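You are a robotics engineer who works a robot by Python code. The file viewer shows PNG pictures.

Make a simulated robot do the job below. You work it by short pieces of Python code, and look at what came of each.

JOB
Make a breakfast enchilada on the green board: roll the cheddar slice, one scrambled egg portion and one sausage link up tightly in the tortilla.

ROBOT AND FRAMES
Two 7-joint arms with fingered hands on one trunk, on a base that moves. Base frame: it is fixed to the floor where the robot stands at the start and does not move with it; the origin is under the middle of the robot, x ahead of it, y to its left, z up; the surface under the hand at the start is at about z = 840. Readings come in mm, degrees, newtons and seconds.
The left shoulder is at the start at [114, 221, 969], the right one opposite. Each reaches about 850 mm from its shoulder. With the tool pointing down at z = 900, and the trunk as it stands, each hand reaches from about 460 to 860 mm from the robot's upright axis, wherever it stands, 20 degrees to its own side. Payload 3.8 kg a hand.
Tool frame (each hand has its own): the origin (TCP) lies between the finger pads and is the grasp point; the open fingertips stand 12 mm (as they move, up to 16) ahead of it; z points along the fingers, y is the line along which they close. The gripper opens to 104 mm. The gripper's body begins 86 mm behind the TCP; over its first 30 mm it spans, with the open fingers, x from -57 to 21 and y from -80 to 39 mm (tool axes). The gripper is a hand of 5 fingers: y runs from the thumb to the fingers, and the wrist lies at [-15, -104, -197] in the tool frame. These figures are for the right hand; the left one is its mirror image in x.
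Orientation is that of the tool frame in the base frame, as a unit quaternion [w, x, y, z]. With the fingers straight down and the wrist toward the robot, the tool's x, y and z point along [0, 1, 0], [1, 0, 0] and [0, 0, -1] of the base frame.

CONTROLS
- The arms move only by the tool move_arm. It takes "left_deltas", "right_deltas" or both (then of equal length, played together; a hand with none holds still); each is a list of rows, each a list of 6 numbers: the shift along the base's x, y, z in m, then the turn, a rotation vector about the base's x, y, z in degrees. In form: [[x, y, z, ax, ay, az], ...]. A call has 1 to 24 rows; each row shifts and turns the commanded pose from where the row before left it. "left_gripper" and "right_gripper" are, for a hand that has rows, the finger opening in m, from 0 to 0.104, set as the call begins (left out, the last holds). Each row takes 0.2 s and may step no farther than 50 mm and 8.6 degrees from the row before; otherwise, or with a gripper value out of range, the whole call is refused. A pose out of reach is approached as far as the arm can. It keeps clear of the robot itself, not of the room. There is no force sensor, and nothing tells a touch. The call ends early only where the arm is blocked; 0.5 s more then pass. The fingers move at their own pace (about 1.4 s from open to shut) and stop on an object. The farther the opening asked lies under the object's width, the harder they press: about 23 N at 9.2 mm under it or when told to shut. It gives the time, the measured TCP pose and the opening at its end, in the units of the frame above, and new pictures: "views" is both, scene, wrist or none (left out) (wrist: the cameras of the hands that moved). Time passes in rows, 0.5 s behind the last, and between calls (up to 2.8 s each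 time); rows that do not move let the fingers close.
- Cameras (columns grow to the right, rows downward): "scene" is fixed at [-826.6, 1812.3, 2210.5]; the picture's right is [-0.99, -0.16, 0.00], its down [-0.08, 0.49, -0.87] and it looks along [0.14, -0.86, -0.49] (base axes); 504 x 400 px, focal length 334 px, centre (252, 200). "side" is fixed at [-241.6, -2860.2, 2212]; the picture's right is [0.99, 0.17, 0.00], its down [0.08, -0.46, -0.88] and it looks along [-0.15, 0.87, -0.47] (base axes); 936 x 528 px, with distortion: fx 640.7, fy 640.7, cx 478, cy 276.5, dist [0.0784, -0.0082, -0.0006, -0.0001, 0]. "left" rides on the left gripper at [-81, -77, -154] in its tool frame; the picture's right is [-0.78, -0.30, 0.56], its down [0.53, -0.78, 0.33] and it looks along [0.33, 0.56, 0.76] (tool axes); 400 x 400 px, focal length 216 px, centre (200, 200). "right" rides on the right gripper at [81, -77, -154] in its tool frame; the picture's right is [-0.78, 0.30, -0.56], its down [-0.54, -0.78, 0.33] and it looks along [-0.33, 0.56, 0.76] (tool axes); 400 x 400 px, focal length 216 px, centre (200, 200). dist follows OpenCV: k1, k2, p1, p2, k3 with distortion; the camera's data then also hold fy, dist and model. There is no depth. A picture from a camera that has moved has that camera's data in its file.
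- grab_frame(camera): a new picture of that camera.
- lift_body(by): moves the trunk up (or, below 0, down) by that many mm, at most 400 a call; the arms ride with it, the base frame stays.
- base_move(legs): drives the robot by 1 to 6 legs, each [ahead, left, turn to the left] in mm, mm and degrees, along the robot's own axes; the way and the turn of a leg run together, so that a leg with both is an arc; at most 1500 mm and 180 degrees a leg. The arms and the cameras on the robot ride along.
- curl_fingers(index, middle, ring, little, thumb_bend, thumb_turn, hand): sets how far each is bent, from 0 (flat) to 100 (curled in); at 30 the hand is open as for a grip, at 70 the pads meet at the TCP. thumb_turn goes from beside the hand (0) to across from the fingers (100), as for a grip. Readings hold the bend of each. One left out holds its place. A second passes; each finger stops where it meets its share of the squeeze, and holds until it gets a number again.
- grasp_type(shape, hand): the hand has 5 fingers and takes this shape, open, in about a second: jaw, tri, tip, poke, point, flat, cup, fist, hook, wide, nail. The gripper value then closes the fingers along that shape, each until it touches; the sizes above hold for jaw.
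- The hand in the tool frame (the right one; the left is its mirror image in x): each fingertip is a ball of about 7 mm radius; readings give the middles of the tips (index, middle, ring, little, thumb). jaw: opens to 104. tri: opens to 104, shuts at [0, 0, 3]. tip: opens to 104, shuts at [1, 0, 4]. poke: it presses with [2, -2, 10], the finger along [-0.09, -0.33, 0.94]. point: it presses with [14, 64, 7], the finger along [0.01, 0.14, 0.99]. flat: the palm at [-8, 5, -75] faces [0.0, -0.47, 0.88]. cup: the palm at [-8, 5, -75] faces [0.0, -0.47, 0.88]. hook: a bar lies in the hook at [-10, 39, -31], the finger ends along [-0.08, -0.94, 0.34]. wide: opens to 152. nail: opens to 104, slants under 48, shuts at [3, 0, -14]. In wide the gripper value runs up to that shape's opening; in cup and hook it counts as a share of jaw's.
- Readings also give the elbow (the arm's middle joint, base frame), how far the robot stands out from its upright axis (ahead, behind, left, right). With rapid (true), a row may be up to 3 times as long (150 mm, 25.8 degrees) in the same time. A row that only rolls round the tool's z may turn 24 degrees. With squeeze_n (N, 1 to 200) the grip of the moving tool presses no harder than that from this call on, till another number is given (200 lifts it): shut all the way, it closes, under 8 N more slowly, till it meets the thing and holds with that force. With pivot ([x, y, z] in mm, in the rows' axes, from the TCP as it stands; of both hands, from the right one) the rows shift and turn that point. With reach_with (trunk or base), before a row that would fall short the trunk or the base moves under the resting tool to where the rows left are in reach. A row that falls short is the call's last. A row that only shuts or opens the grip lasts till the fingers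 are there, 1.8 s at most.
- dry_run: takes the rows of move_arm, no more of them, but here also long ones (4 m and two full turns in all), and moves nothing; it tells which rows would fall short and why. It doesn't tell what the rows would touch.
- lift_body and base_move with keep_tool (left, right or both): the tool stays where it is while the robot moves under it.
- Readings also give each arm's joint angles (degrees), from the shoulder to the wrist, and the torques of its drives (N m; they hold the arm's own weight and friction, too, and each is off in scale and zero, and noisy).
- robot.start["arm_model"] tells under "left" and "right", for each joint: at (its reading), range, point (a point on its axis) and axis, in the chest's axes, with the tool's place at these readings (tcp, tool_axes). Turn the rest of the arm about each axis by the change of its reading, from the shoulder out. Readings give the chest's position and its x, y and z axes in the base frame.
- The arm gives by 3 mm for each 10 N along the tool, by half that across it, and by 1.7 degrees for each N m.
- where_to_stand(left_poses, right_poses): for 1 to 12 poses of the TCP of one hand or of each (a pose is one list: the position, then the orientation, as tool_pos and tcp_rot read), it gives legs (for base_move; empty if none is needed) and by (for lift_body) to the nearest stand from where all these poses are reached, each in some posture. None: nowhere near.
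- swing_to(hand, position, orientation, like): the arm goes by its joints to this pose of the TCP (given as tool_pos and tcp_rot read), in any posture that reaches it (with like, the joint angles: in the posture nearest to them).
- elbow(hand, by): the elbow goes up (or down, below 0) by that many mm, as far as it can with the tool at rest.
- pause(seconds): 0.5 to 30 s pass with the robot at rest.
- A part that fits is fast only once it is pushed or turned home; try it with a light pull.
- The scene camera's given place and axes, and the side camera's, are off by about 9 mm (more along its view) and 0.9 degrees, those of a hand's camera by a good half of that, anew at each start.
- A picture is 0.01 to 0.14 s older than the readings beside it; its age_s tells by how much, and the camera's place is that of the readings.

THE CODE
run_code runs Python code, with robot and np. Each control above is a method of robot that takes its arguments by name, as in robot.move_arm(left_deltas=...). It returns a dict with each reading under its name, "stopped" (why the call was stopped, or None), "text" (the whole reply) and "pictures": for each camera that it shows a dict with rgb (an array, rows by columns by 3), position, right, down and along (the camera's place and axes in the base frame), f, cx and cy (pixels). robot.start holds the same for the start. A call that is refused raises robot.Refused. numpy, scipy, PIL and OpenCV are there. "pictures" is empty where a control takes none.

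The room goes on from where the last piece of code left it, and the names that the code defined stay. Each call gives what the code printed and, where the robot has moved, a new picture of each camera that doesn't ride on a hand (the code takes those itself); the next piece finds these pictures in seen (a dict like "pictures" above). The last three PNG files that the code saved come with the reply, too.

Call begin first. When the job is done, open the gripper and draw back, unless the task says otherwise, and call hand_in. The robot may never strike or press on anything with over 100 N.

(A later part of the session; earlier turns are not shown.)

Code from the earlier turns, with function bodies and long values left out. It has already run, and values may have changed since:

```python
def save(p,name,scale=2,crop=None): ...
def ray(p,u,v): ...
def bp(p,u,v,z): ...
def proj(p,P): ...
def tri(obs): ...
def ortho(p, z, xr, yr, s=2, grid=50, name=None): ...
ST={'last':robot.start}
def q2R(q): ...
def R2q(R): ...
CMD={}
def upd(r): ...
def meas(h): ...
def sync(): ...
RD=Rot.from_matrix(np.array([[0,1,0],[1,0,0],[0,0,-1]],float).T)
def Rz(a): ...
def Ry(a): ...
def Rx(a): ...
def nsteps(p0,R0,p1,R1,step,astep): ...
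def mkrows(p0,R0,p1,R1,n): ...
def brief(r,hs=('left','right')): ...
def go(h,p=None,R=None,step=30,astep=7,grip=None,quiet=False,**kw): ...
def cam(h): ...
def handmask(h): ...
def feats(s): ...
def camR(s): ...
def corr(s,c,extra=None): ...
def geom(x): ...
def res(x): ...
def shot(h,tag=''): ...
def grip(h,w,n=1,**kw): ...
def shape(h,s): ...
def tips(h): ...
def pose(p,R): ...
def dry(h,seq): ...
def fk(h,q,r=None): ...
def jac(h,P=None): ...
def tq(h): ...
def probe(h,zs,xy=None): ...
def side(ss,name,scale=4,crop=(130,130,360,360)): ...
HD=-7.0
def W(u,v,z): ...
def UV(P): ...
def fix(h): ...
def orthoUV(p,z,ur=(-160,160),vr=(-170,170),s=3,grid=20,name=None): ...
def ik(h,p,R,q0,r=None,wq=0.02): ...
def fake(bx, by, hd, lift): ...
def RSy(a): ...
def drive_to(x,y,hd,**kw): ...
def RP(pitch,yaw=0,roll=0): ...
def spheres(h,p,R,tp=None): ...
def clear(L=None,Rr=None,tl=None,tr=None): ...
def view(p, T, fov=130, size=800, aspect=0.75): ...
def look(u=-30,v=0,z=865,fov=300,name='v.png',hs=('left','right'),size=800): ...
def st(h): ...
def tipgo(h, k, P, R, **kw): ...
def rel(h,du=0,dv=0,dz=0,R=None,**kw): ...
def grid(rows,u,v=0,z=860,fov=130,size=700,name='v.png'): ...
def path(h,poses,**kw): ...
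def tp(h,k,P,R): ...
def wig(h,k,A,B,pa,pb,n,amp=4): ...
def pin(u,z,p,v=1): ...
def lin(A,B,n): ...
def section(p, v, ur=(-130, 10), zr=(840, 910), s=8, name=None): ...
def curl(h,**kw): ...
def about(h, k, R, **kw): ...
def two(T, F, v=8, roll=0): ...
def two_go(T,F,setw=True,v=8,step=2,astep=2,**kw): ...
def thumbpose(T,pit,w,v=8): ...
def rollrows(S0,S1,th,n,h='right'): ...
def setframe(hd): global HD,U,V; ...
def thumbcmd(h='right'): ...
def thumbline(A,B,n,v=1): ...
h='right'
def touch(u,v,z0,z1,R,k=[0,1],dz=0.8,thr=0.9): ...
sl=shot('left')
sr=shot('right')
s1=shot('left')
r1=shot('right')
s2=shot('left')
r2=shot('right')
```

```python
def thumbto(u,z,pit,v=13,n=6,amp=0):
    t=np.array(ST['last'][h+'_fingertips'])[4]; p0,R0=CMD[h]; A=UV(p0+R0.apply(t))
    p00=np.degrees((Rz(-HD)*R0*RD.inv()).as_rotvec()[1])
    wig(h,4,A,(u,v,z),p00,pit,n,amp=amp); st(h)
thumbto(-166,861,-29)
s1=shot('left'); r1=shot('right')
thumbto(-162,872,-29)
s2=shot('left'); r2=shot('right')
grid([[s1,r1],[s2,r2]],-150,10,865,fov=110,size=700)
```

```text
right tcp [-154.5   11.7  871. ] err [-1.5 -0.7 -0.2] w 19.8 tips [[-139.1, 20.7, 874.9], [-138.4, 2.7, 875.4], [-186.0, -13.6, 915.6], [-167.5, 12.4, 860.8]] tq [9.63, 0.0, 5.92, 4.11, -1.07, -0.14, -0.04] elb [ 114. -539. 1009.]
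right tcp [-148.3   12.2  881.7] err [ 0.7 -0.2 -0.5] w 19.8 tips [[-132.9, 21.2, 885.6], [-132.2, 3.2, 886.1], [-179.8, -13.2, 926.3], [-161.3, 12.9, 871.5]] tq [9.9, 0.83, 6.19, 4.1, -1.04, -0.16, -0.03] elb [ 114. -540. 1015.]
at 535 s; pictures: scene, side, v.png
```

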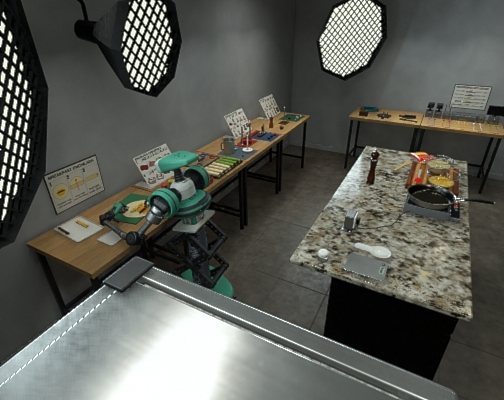

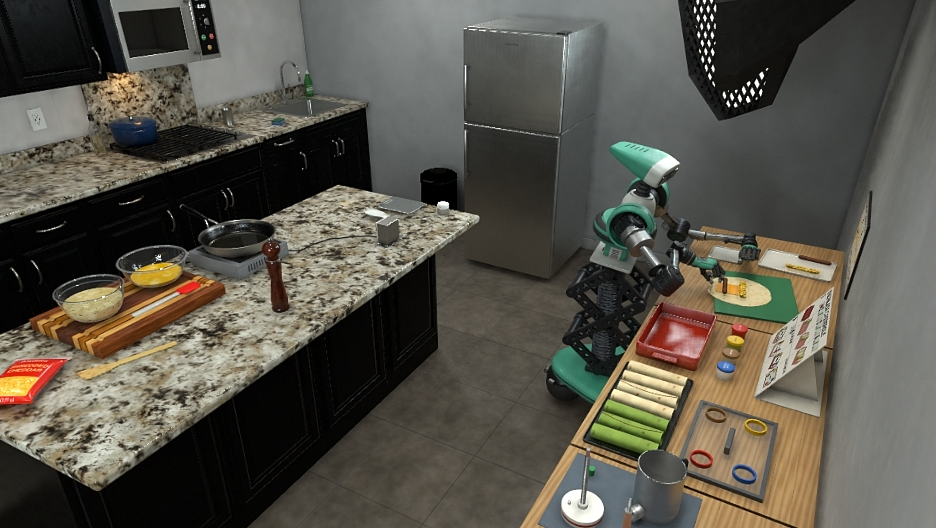

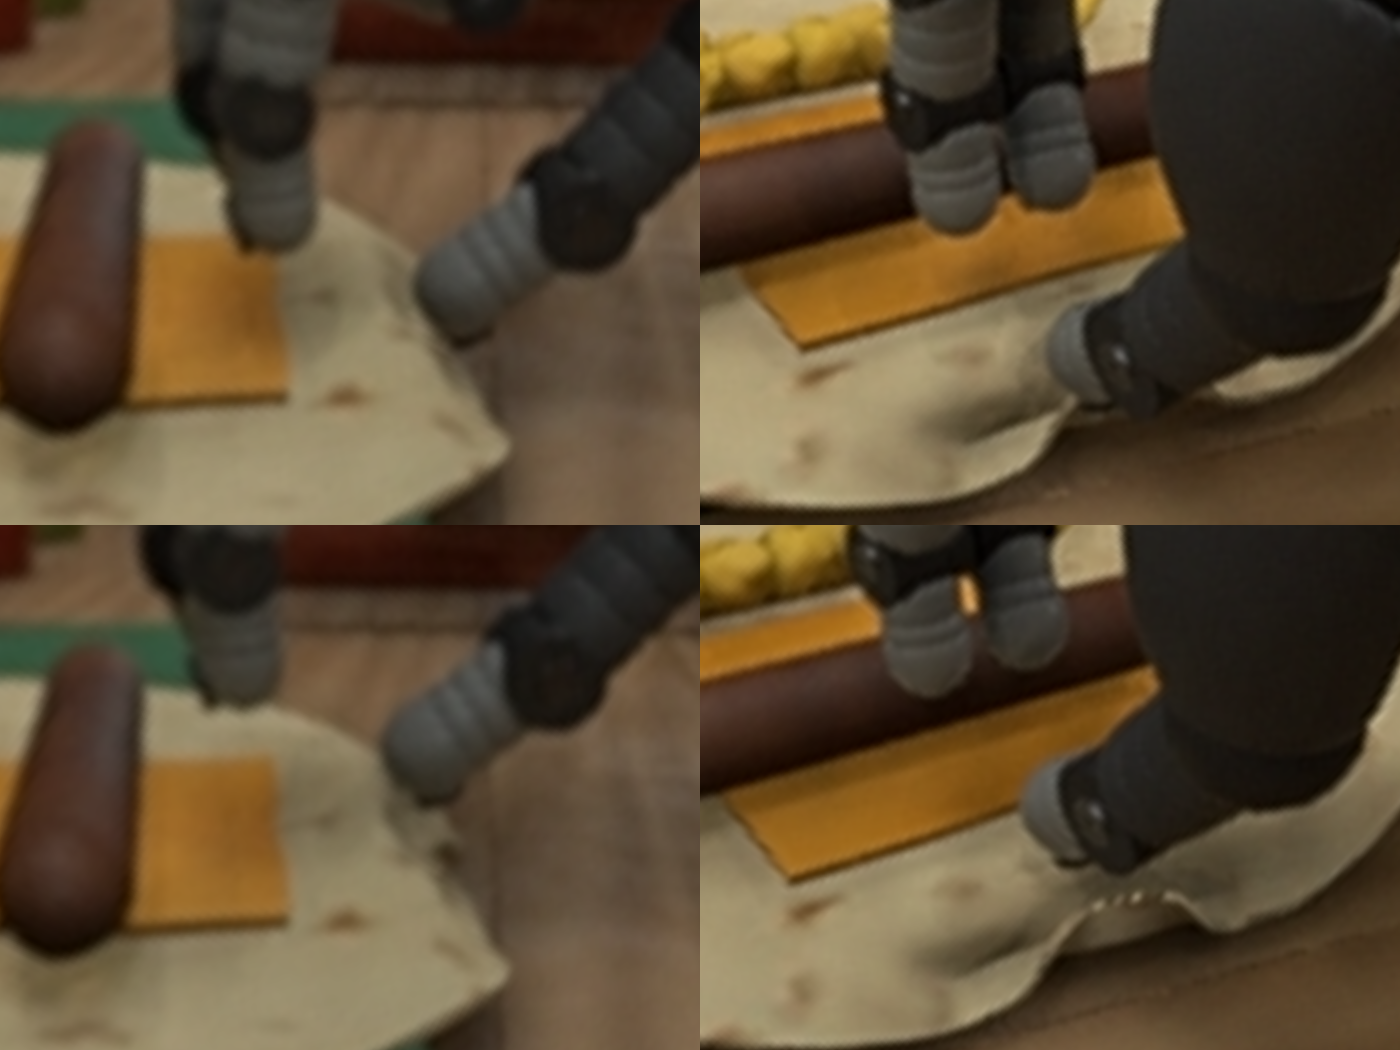

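```python
def vray(p,T,fov,size,x,y,aspect=0.75):
    T=np.asarray(T,float); o=np.array(p['position']); a=T-o; a/=np.linalg.norm(a)
    rt=np.cross(a,[0,0,1]); rt/=np.linalg.norm(rt); dn=np.cross(a,rt); H=int(size*aspect)
    P=T+(x-size/2)*fov/size*rt+(y-H/2)*fov/size*dn; d=P-o
    return o,d/np.linalg.norm(d)
def meet(rays):
    A=np.zeros((3,3));b=np.zeros(3)
    for o,d in rays:
        M=np.eye(3)-np.outer(d,d);A+=M;b+=M@o
    P=np.linalg.solve(A,b); return np.round(UV(P),1),[round(float(np.linalg.norm(np.cross(P-o,d))),1) for o,d in rays]
def pray(p,P):
    o=np.array(p['position']); d=np.array(P)-o; return o,d/np.linalg.norm(d)
T=W(-150,10,865)
print(meet([vray(r2,T,110,700,1135-700,897-525),pray(sr,W(-167,13,864))]))
print(meet([vray(r2,T,110,700,1210-700,932-525),pray(sr,W(-175,-2,864))]))
print(meet([vray(r2,T,110,700,790-700,882-525),pray(sr,W(-142,50.5,864)),vray(s2,T,110,700,288,920-525)]))
section(s2,13,ur=(-190,-110),zr=(838,890),s=12,name='s.png');
```

```text
(array([-166.2,    6.4,  851.9]), [2.0, 2.0])
(array([-173. ,   -8.2,  845.7]), [2.2, 2.2])
(array([-139.5,   49.5,  856.2]), [1.4, 0.8, 1.5])
at 535 s; pictures: s.png
```

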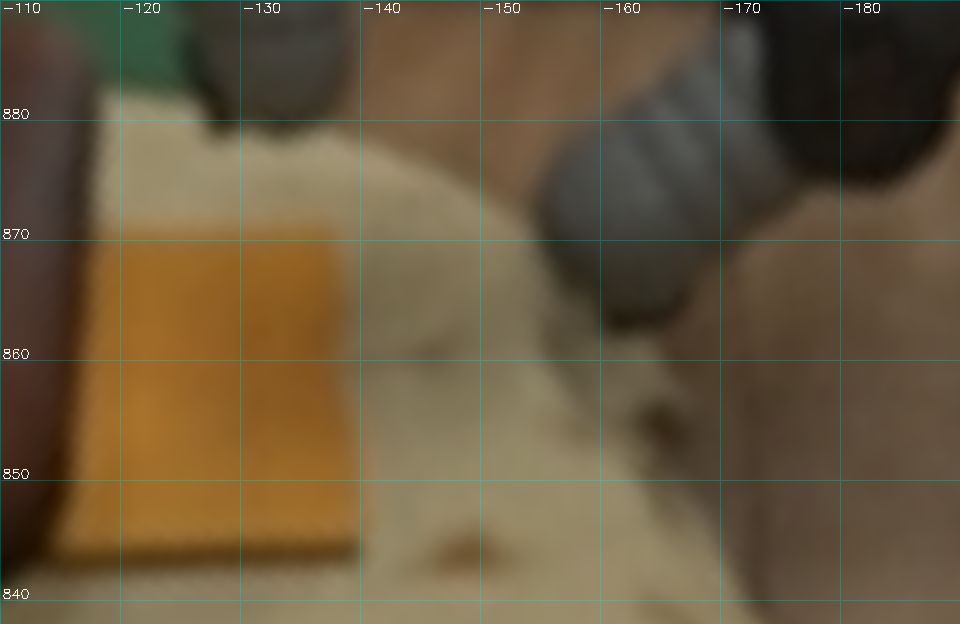

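```python
fix(h)
tipgo(h,4,W(-180,8,868),RP(-30),step=4,astep=2,quiet=True); grip(h,22,2); fix(h); st(h)
tipgo(h,4,W(-178,8,849),RP(-33),step=3,astep=2,quiet=True); st(h); print(ST['last']['right_joint angles']); fix(h)
thumbto(-172,848.6,-33,v=8,n=4)
s1=shot('left'); r1=shot('right')
thumbto(-165,848.8,-33,v=8,n=12,amp=3)
s2=shot('left'); r2=shot('right')
grid([[s1,r1],[s2,r2]],-160,10,857,fov=100,size=700)
```

```text
right tcp [-167.8    7.9  877.5] err [0. 0. 0.] w 22.5 tips [[-150.1, 17.1, 882.3], [-149.4, -1.3, 882.9], [-200.3, -17.3, 921.4], [-182.9, 7.3, 865.2]] tq [9.26, 0.5, 5.52, 4.05, -1.09, -0.1, -0.01] elb [ 106. -547. 1010.]
right tcp [-163.3   10.5  862.3] err [0.2 1.8 0.3] w 22.6 tips [[-145.8, 19.7, 867.8], [-145.2, 1.3, 868.5], [-197.8, -14.2, 905.0], [-177.9, 9.8, 849.4]] tq [8.91, 1.19, 5.88, 4.59, -1.0, -0.19, 0.02] elb [ 110. -536. 1004.]
[66.0, 42.4, -101.1, 139.2, -20.1, -96.9, 94.6]
right tcp [-160.4    8.8  861.9] err [-2.9  0.1  0.3] w 22.5 tips [[-143.0, 18.0, 867.5], [-142.3, -0.4, 868.1], [-194.9, -16.5, 904.3], [-173.8, 8.2, 849.9]] tq [9.01, 1.43, 4.86, 3.66, -0.74, -0.15, -0.03] elb [ 107. -541. 1010.]
right tcp [-154.2    7.3  861.9] err [-2.6 -1.2  1.1] w 21.9 tips [[-136.8, 16.5, 867.5], [-136.1, -1.9, 868.1], [-188.9, -18.0, 904.2], [-167.9, 6.9, 848.8]] tq [7.51, 1.1, 4.48, 2.28, -0.16, -0.25, -0.13] elb [ 104. -542. 1005.]
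at 542 s; pictures: scene, side, v.png
```

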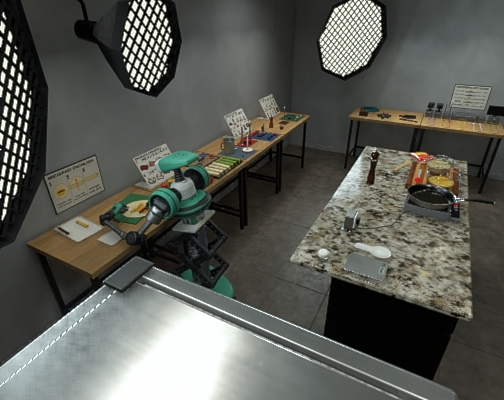

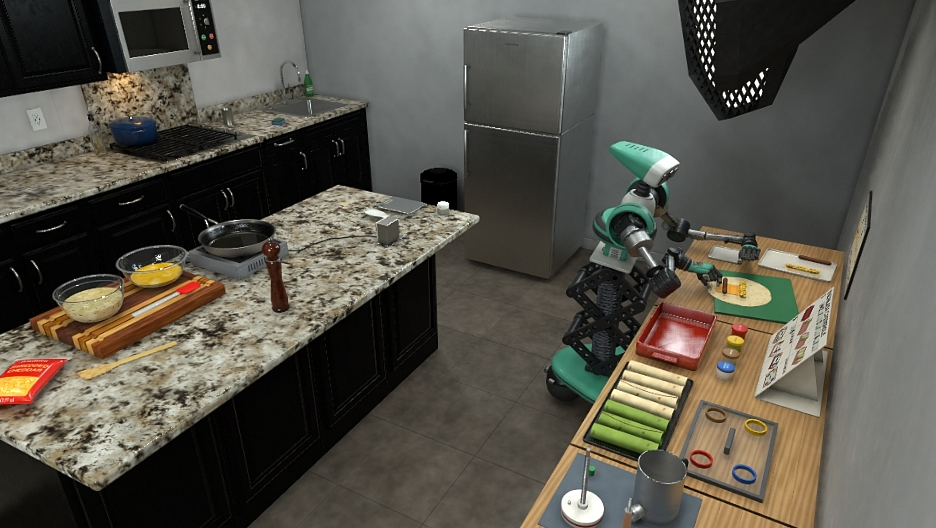

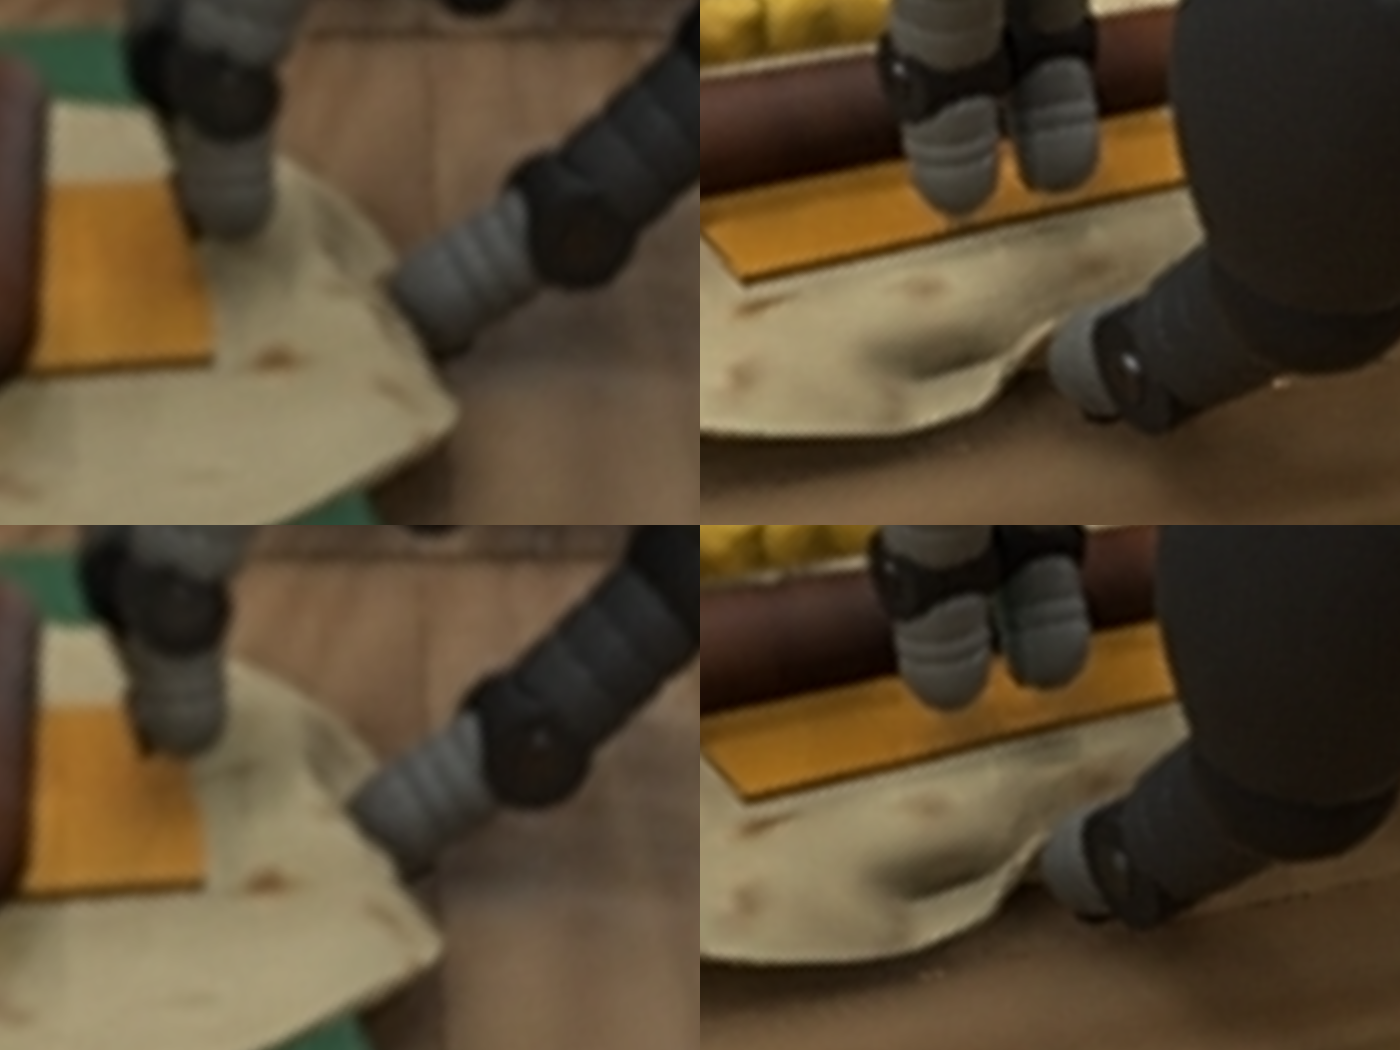

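```python
thumbto(-161,856,-33,v=8,n=6)
s1=shot('left'); r1=shot('right')
thumbto(-156,863,-33,v=8,n=6)
s2=shot('left'); r2=shot('right')
grid([[s1,r1],[s2,r2]],-150,10,862,fov=110,size=700)
```

```text
right tcp [-148.4    5.5  868.4] err [-1.  -2.9 -0.7] w 20.6 tips [[-130.9, 14.7, 874.1], [-130.3, -3.7, 874.7], [-183.2, -19.8, 910.6], [-162.0, 5.1, 855.2]] tq [9.67, 1.14, 5.77, 4.3, -1.1, -0.08, -0.01] elb [ 109. -541. 1011.]
right tcp [-142.8    5.6  875.8] err [-0.4 -2.8 -0.3] w 24.0 tips [[-125.3, 14.8, 881.5], [-124.7, -3.6, 882.1], [-177.5, -19.7, 918.0], [-156.4, 5.2, 862.6]] tq [9.97, 1.07, 6.08, 3.86, -1.1, -0.08, -0.01] elb [ 109. -544. 1016.]
at 545 s; pictures: scene, side, v.png
```

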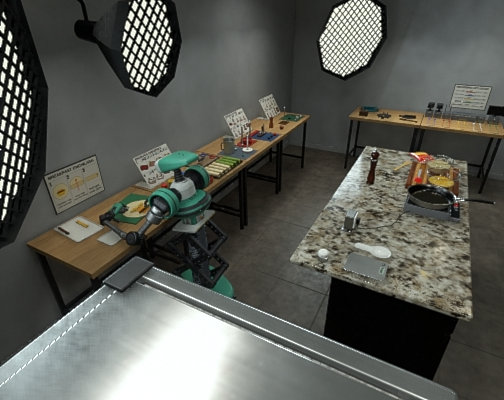

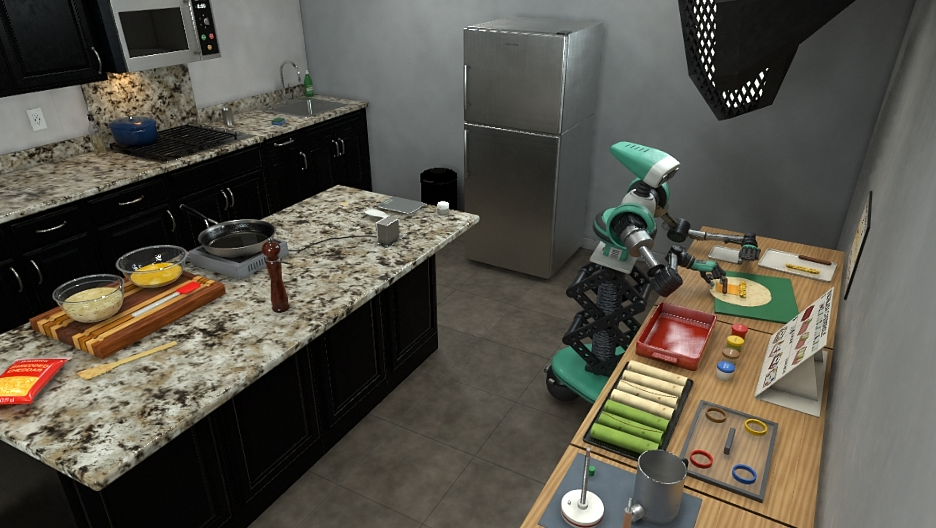

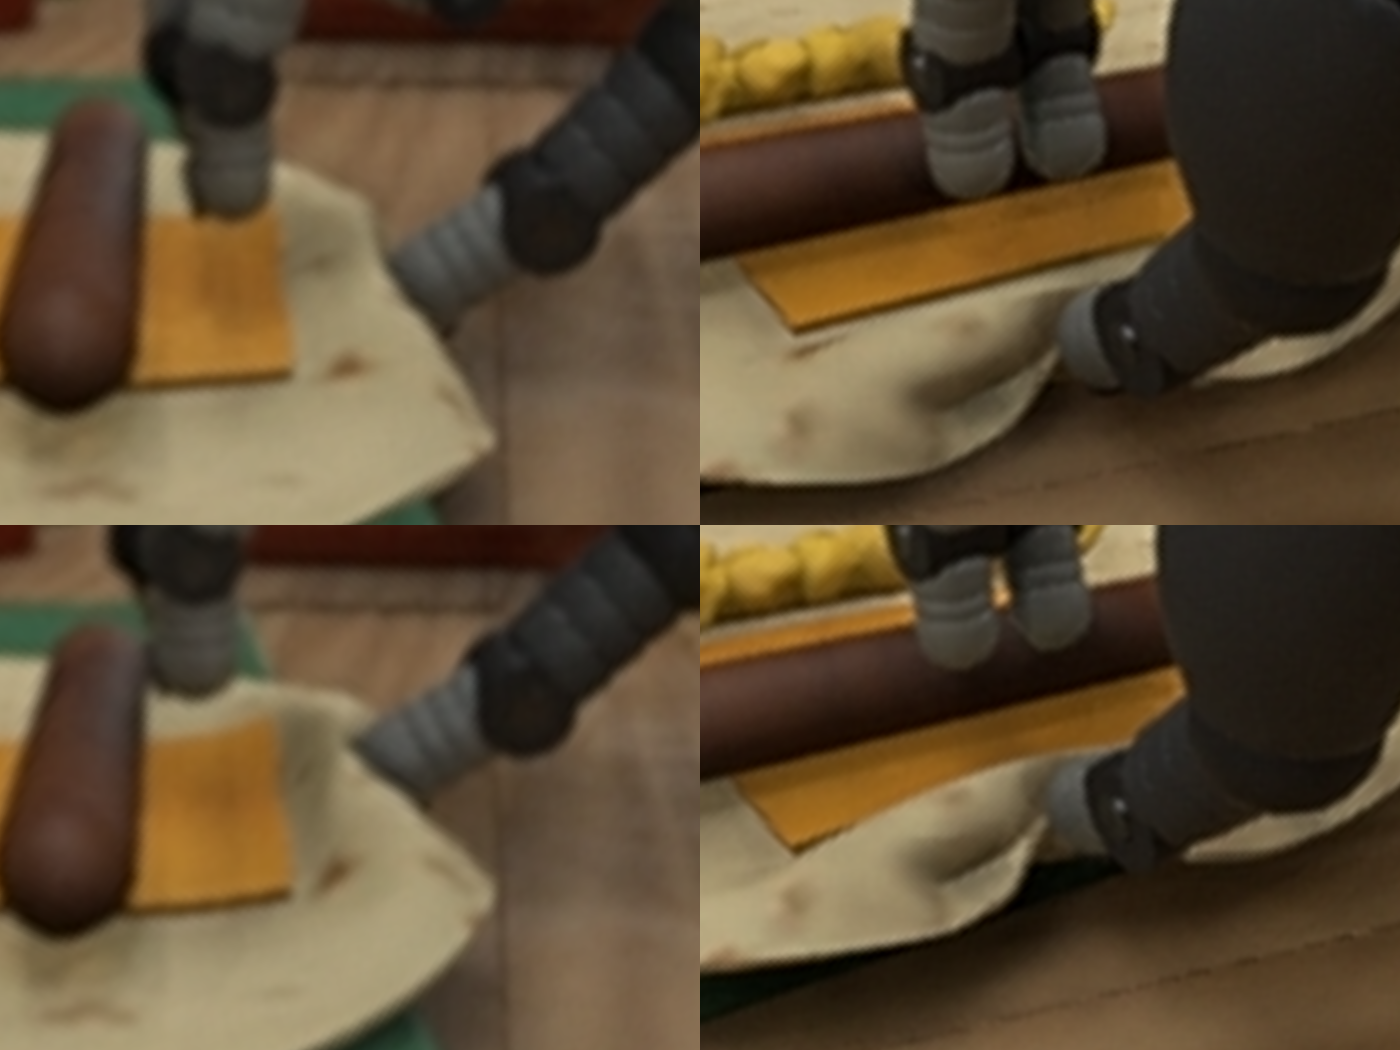

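```python
thumbto(-153,874,-33,v=8,n=6)
s1=shot('left'); r1=shot('right')
thumbto(-147,882,-33,v=8,n=6)
s2=shot('left'); r2=shot('right')
grid([[s1,r1],[s2,r2]],-140,10,870,fov=110,size=700)
```

```text
right tcp [-140.8    7.7  886.9] err [-1.4 -0.7 -0.2] w 23.6 tips [[-123.3, 16.9, 892.6], [-122.7, -1.5, 893.2], [-175.5, -17.6, 929.1], [-154.4, 7.3, 873.7]] tq [9.65, 0.3, 5.92, 3.83, -1.08, -0.16, -0.03] elb [ 111. -543. 1016.]
right tcp [-134.3    7.5  894.5] err [-0.9 -0.9 -0.6] w 23.6 tips [[-116.9, 16.7, 900.2], [-116.2, -1.7, 900.8], [-169.1, -17.7, 936.7], [-147.9, 7.2, 881.3]] tq [10.58, 0.48, 6.31, 4.04, -1.03, -0.14, -0.03] elb [ 115. -547. 1018.]
at 549 s; pictures: scene, side, v.png
```

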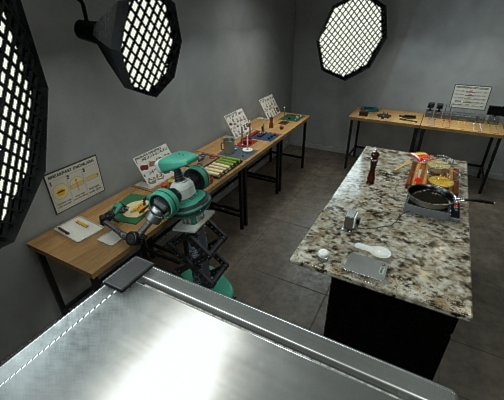

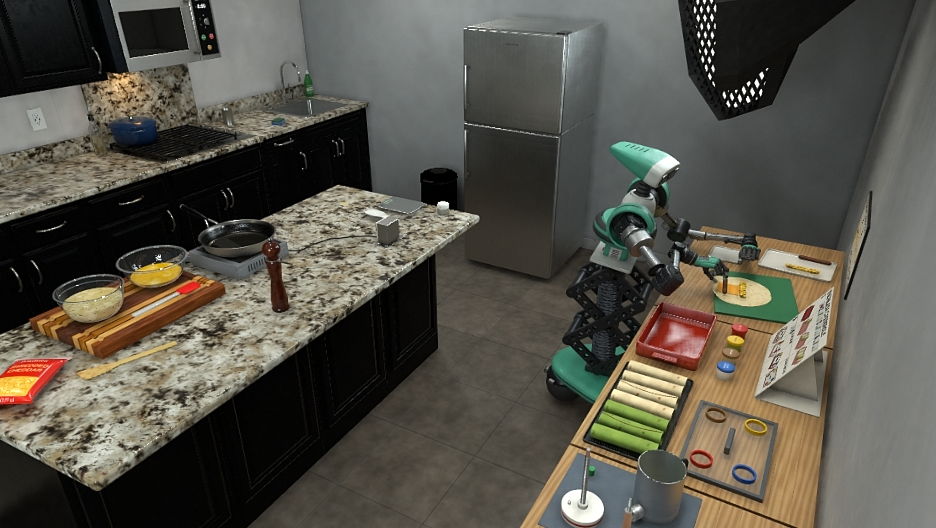

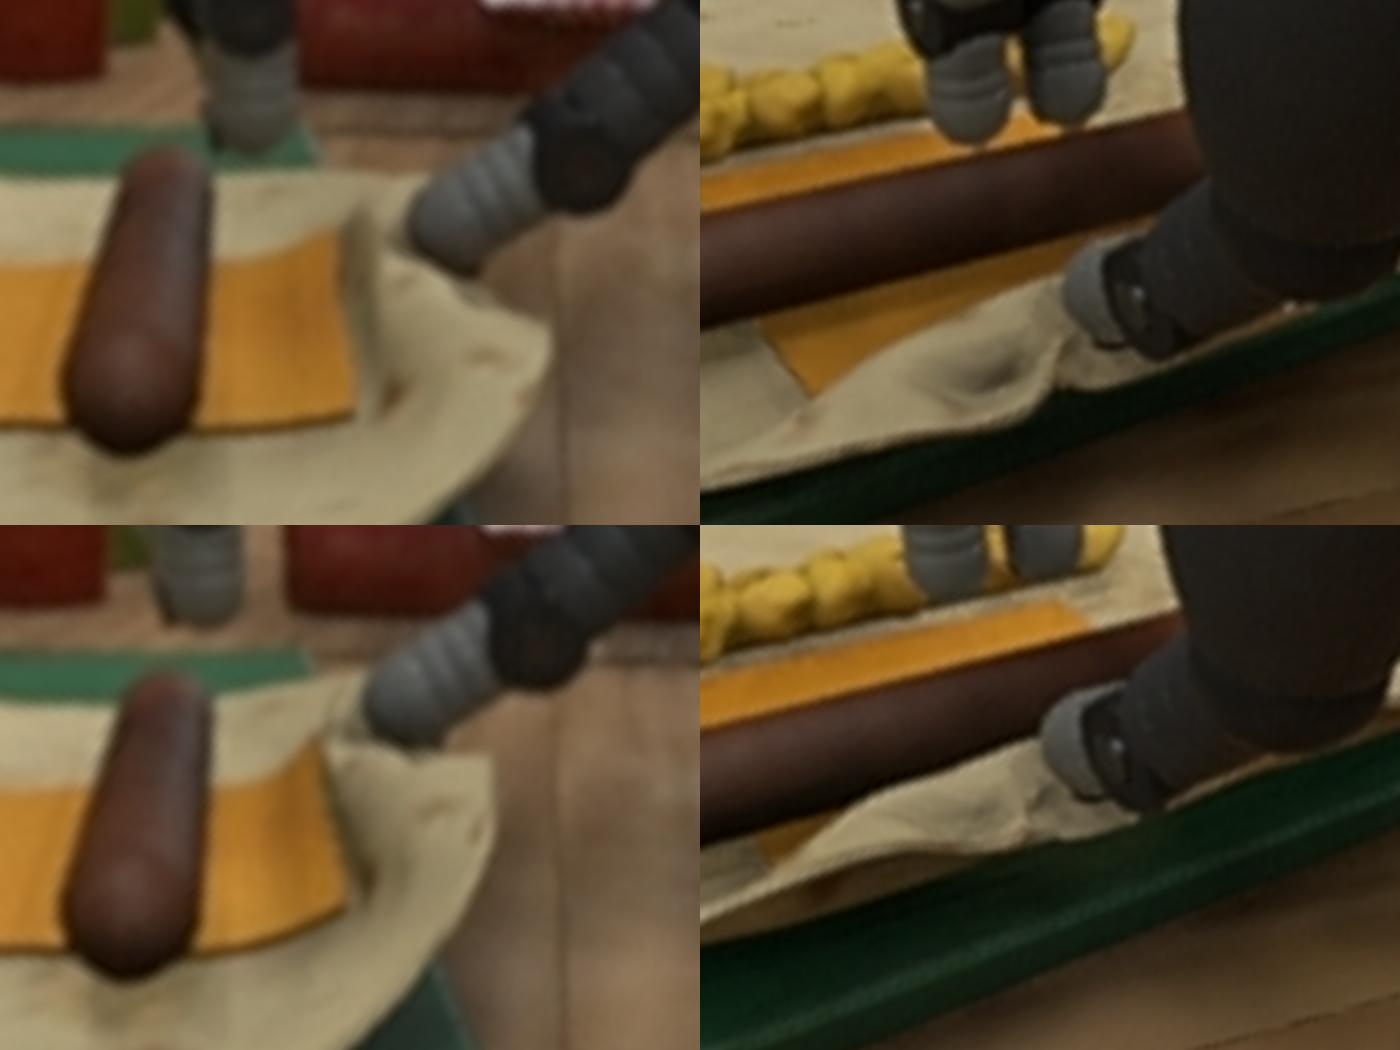

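```python
thumbto(-138,887,-33,v=8,n=6)
s1=shot('left'); r1=shot('right')
thumbto(-127,890,-33,v=8,n=6)
s2=shot('left'); r2=shot('right')
grid([[s1,r1],[s2,r2]],-125,10,872,fov=120,size=700)
```

```text
right tcp [-126.8    6.6  899.4] err [-2.4 -1.8 -0.7] w 23.6 tips [[-109.4, 15.8, 905.1], [-108.7, -2.6, 905.7], [-161.5, -18.7, 941.6], [-140.4, 6.3, 886.2]] tq [10.11, 0.94, 6.28, 3.25, -1.16, -0.03, 0.06] elb [ 114. -547. 1024.]
right tcp [-114.8    7.7  901.6] err [-1.4 -0.7 -1.5] w 23.6 tips [[-97.4, 16.9, 907.3], [-96.7, -1.5, 907.9], [-149.5, -17.6, 943.8], [-128.4, 7.4, 888.4]] tq [10.58, 0.84, 6.58, 3.83, -1.03, 0.03, -0.01] elb [ 116. -544. 1030.]
at 552 s; pictures: scene, side, v.png
```

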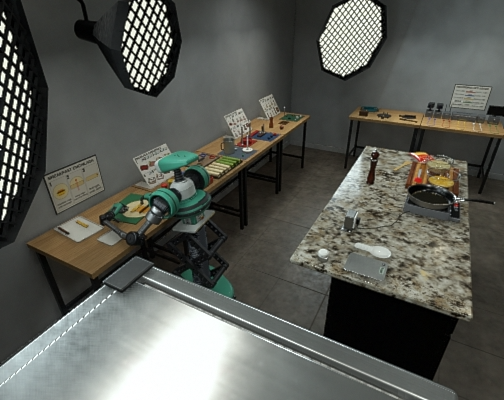

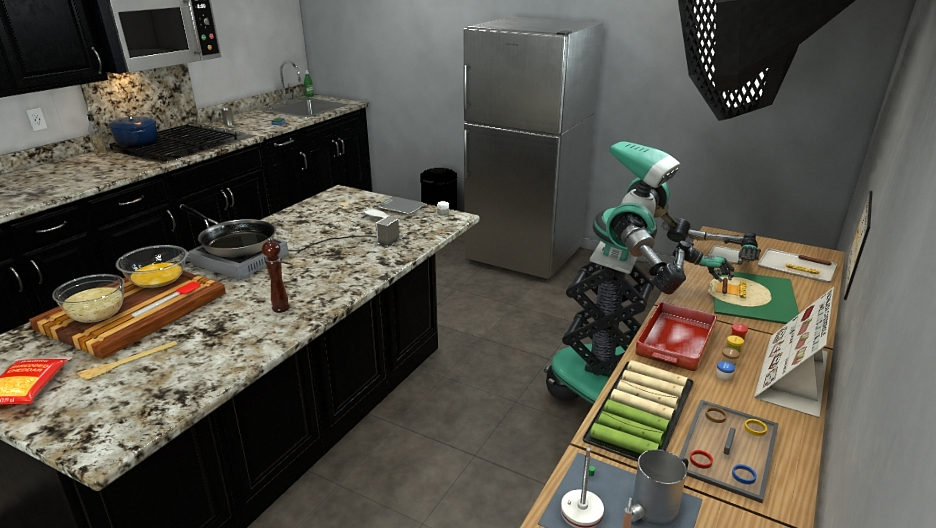

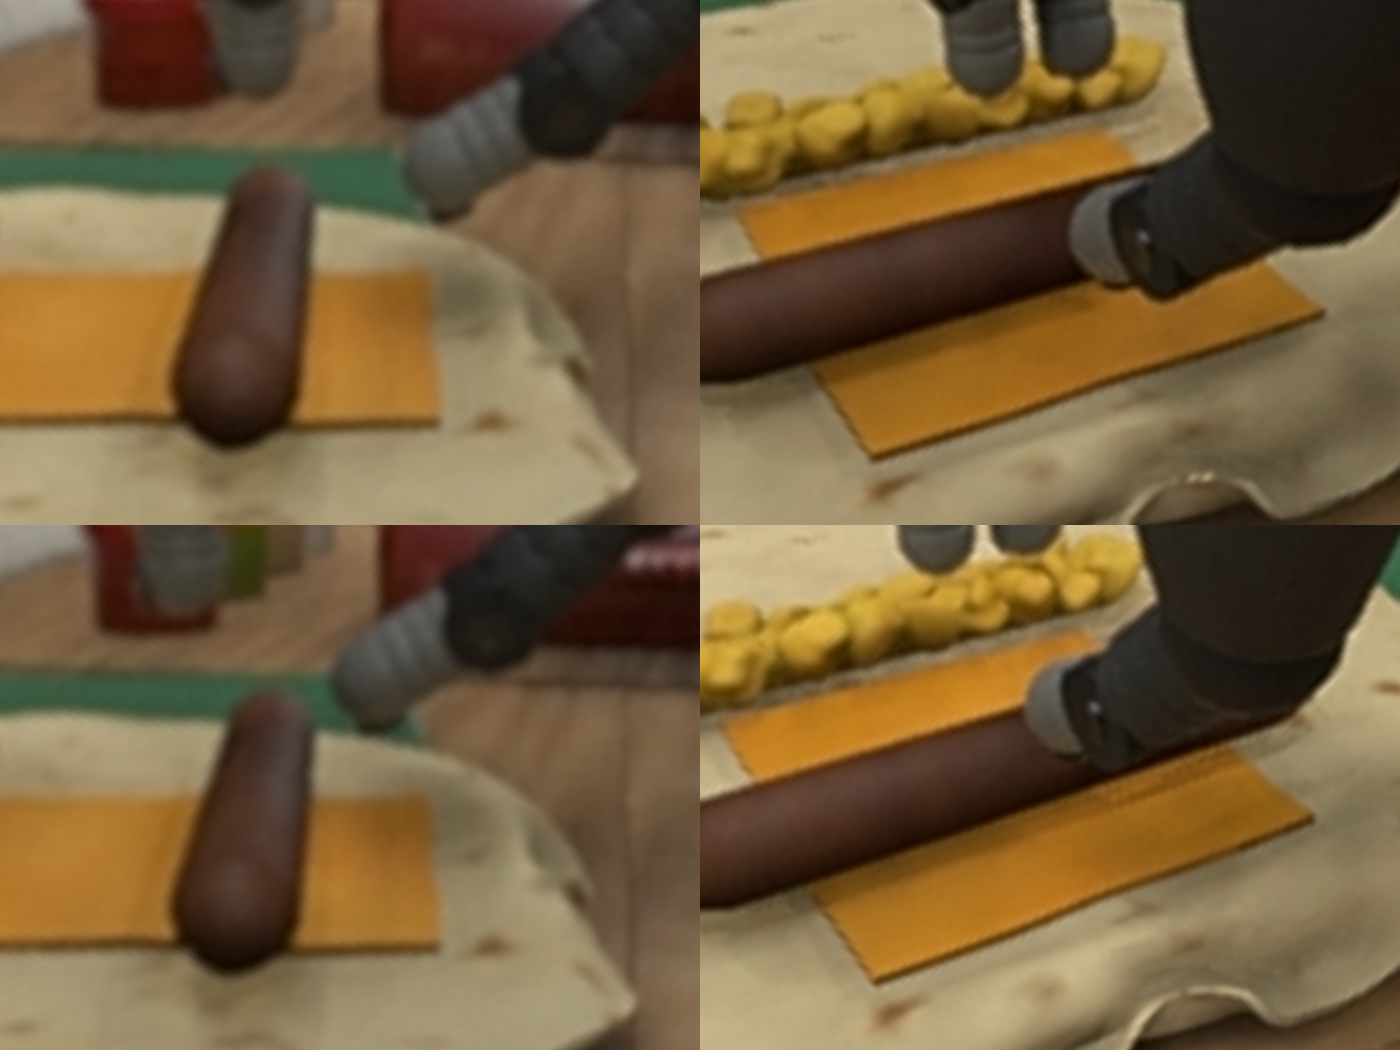

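```python
print(ST['last']['right_bend'], ST['last']['right_fingertips'])
fix(h)
go(h,W(-125,-75,905),RP(-20),step=10,astep=3,quiet=True); fix(h); st(h); print(ST['last']['right_joint angles'])
sr=shot('right'); sl=shot('left')
orthoUV(sr,852,ur=(-200,-80),vr=(-130,110),s=5,grid=10,name='o.png')
grid([[sl,sr]],-155,-20,853,fov=160,size=800)
```

```text
[62.0, 61.0, 95.0, 96.0, 60.0, 100.0] [[9.2, 17.7, 4.8], [-9.2, 18.6, 4.6], [-25.1, -6.0, -54.4], [-36.3, -8.2, -62.1], [-0.4, -18.6, 3.6]]
right tcp [-123.4  -75.1  906. ] err [0. 0. 0.] w 23.6 tips [[-105.2, -65.9, 907.6], [-104.4, -84.3, 908.1], [-147.9, -100.3, 955.0], [-139.6, -75.5, 896.2]] tq [9.12, 1.22, 6.34, 2.09, -1.03, -0.06, -0.02] elb [  38. -594. 1075.]
[75.3, 64.3, -85.9, 143.4, 13.3, -77.9, 84.6]
at 554 s; pictures: scene, side, o.png, v.png
```

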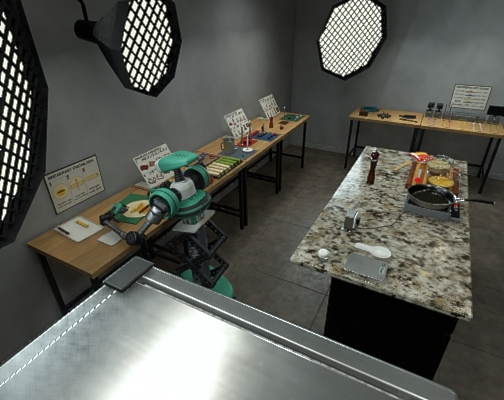

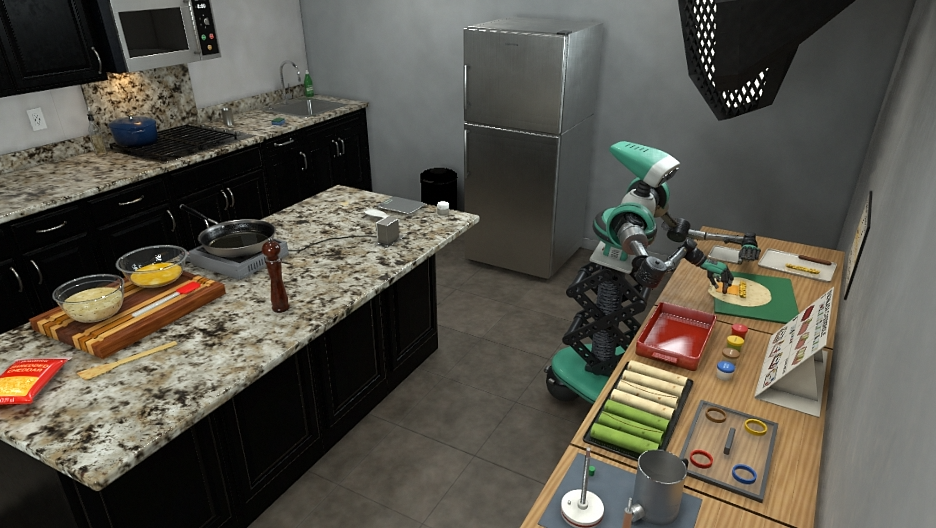

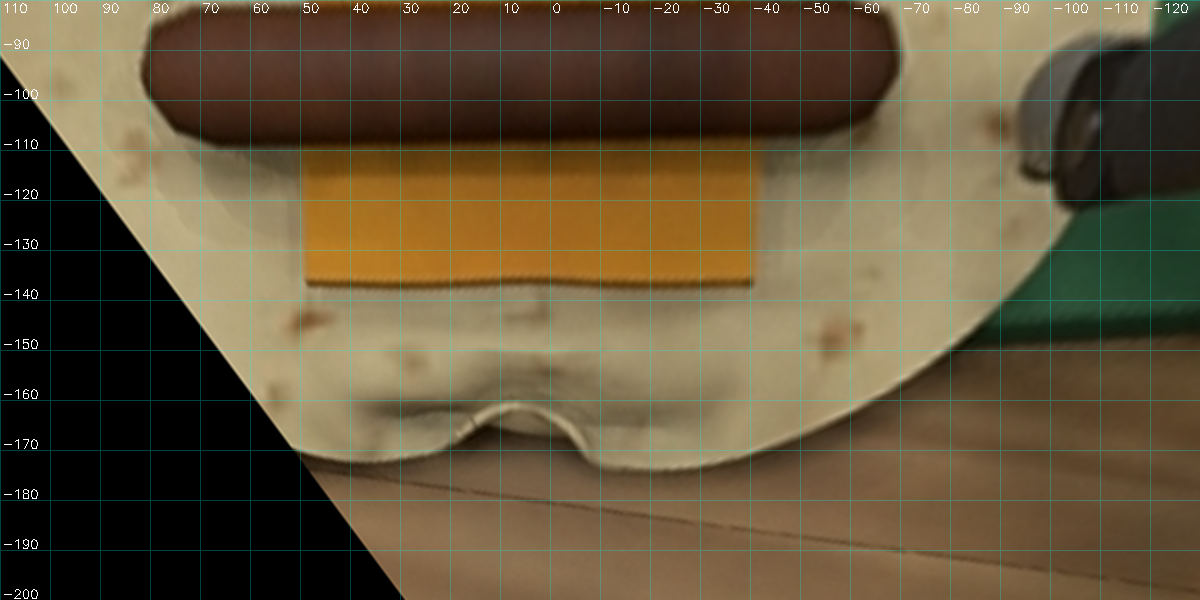

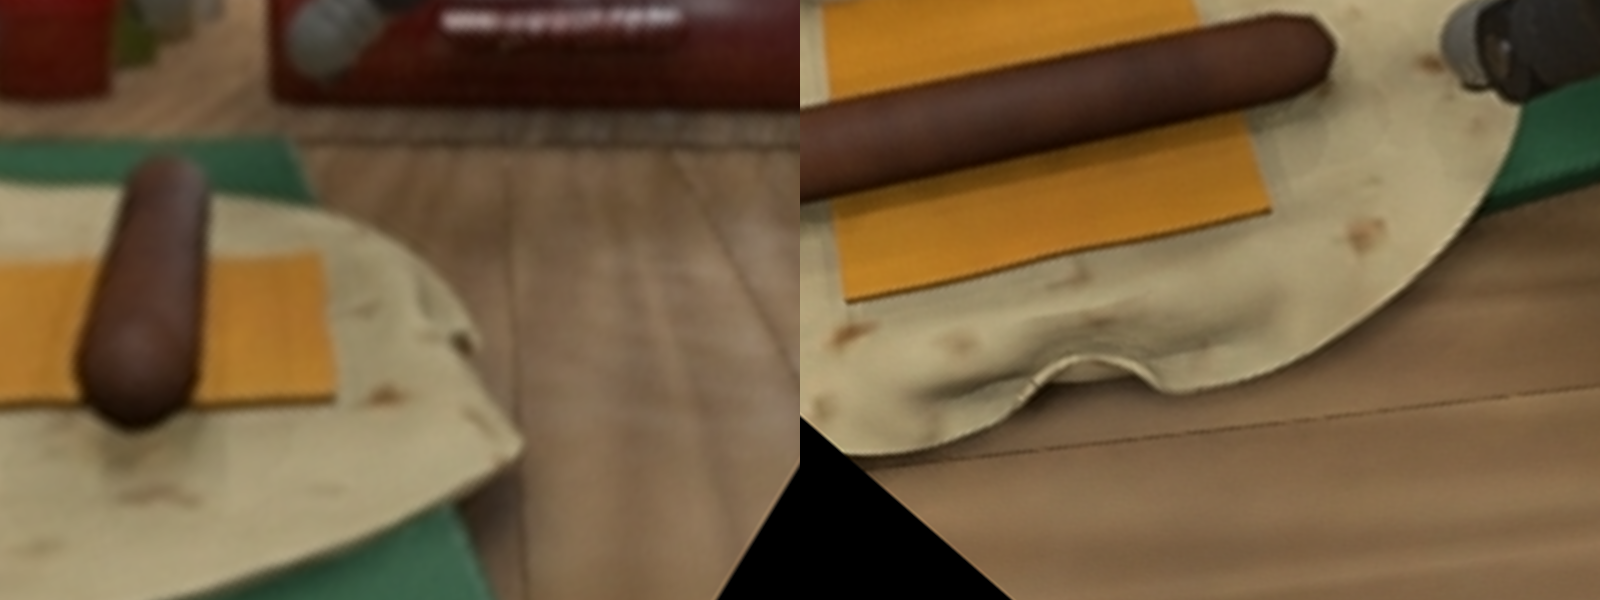

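```python
print(ST['last']['trunk travel left (down, up)'], ST['last']['chest position'], ST['last']['chest axes'])
ps=[thumbpose((-153,870),-30,23,-95),thumbpose((-153,849.5),-33,23,-95),thumbpose((-157,849.5),-33,23,-50),thumbpose((-160,849.5),-33,23,0)]
dry(h,ps);
```

```text
[-215.0, 242.0] [-27.7, -97.8, 1142.2] [[0.9622, -0.2253, -0.1528], [0.2279, 0.9737, -0.0001], [0.1488, -0.0348, 0.9883]]
right hand would fall short: row 1, 2 (row 1: joint 4 at its end (1 is at the shoulder); short by 31.0 mm and 9.0 degrees; another posture of the arm reaches the last pose; with reach_with the robot looks for a place from which the rows are in reach)
right fingertips at the last pose, as now bent (base frame): [[377.0, -243.0, 868.0], [373.0, -261.0, 868.0], [318.0, -266.0, 904.0], [311.0, -276.0, 910.0], [344.0, -246.0, 849.0]]
at 554 s; pictures: scene, side
```

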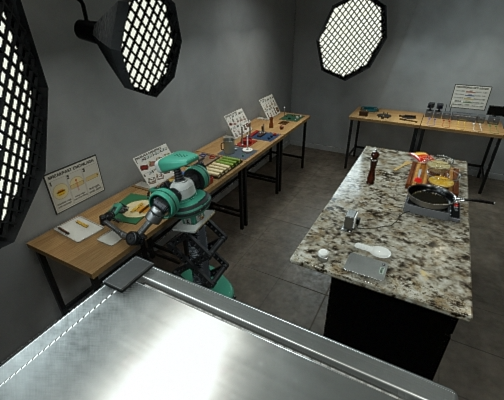

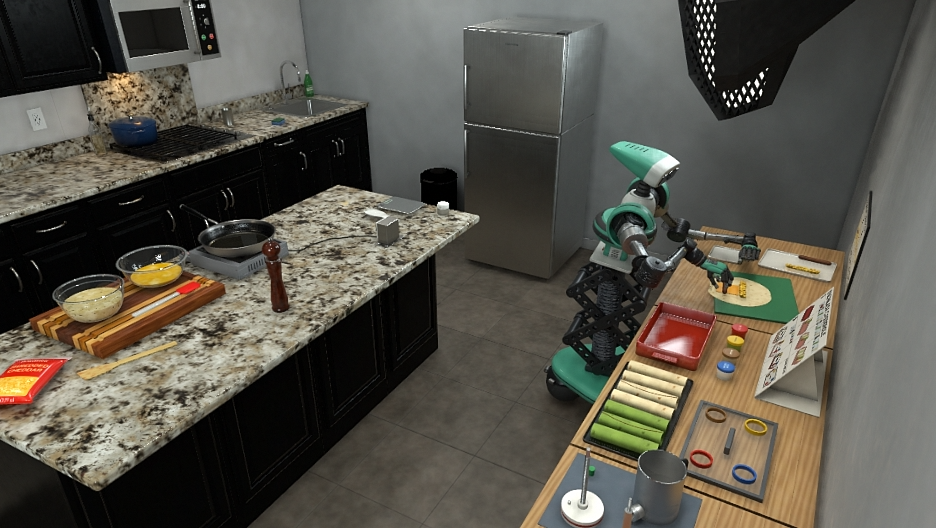

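```python
q0=np.array(ST['last']['right_joint angles'])
poses={'plough0':thumbpose((-153,849.5),-33,23,-95),'plough1':thumbpose((-160,849.5),-33,23,0),
 'graspA':pin(-90,868,-28,4),'endA':pin(-15,875,45,4),'endA50':pin(-15,875,50,4),'graspB':pin(-30,868,-20,4),'endB':pin(10,880,40,4),'late':pin(40,890,25,4)}
for dz in (0,40,80):
    out=[]
    for k,(p,R) in poses.items():
        q,e,a=ik('right',p-np.array([0,0,dz]),R,q0)
        out.append(f"{k}: j4 {q[3]:.0f} j6 {q[5]:.0f} e{e:.1f}/{a:.1f}")
    print(dz,' | '.join(out))
```

```text
0 plough0: j4 143 j6 -74 e0.5/0.0 | plough1: j4 138 j6 -92 e0.0/0.0 | graspA: j4 130 j6 -85 e0.0/0.0 | endA: j4 46 j6 -103 e0.0/0.0 | endA50: j4 32 j6 -105 e0.1/0.0 | graspB: j4 118 j6 -77 e0.0/0.0 | endB: j4 43 j6 -99 e0.0/0.0 | late: j4 58 j6 -90 e0.0/0.0
40 plough0: j4 137 j6 -73 e0.0/0.0 | plough1: j4 132 j6 -89 e0.0/0.0 | graspA: j4 126 j6 -82 e0.0/0.0 | endA: j4 43 j6 -99 e0.0/0.0 | endA50: j4 26 j6 -101 e0.1/0.0 | graspB: j4 114 j6 -74 e0.0/0.0 | endB: j4 40 j6 -95 e0.0/0.0 | late: j4 57 j6 -86 e0.0/0.0
80 plough0: j4 131 j6 -72 e0.0/0.0 | plough1: j4 126 j6 -87 e0.0/0.0 | graspA: j4 121 j6 -80 e0.0/0.0 | endA: j4 38 j6 -95 e0.0/0.0 | endA50: j4 12 j6 -94 e1.0/0.2 | graspB: j4 110 j6 -71 e0.0/0.0 | endB: j4 35 j6 -91 e0.1/0.0 | late: j4 54 j6 -82 e0.0/0.0
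at 554 s; pictures: none, as the robot has not moved
```

```python
r=upd(robot.lift_body(by=40,keep_tool='both')); print(r['stopped'],r['chest position']); fix('left'); fix(h); st(h); st('left'); print(ST['last']['right_joint angles'])
curl(h,index=42,middle=42,thumb_bend=60); st(h); print(ST['last']['right_bend'])
ps=[thumbpose((-156,875),-30,23,-100),thumbpose((-155,849.5),-33,23,-100),thumbpose((-160,849.5),-33,23,0)]
dry(h,ps);
```

```text
None [-39.4, -94.8, 1181.3]
right tcp [-125.8  -75.2  904.8] err [0. 0. 0.] w 23.6 tips [[-107.5, -66.0, 906.4], [-106.7, -84.4, 906.9], [-150.2, -100.3, 953.8], [-142.0, -75.6, 895.0]] tq [8.82, 1.73, 6.55, 2.94, -1.02, -0.12, 0.06] elb [  35. -590. 1107.]
left tcp [-43.8 126.3 912.9] err [0. 0. 0.] w 0.0 tips [[-48.8, 175.6, 942.7], [-33.9, 176.5, 942.4], [-18.9, 181.6, 943.8], [-63.9, 130.7, 938.9]] tq [13.29, 2.51, 4.4, 5.43, 1.16, -0.01, 0.18] elb [234. 190. 962.]
[70.9, 62.2, -91.4, 138.0, 6.5, -73.9, 87.8]
right tcp [-126.1  -75.1  905.2] err [-0.3  0.   0.4] w 31.9 tips [[-100.9, -68.9, 909.2], [-103.2, -85.6, 909.1], [-150.5, -100.1, 954.2], [-144.6, -75.1, 893.9]] tq [9.28, 1.77, 6.74, 2.83, -0.95, -0.05, 0.01] elb [  35. -590. 1107.]
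[55.0, 58.0, 95.0, 96.0, 61.0, 100.0]
every row is in reach
right fingertips at the last pose, as now bent (base frame): [[385.0, -246.0, 873.0], [379.0, -262.0, 872.0], [320.0, -266.0, 906.0], [314.0, -276.0, 911.0], [345.0, -246.0, 848.0]]
at 557 s; pictures: scene, side
```

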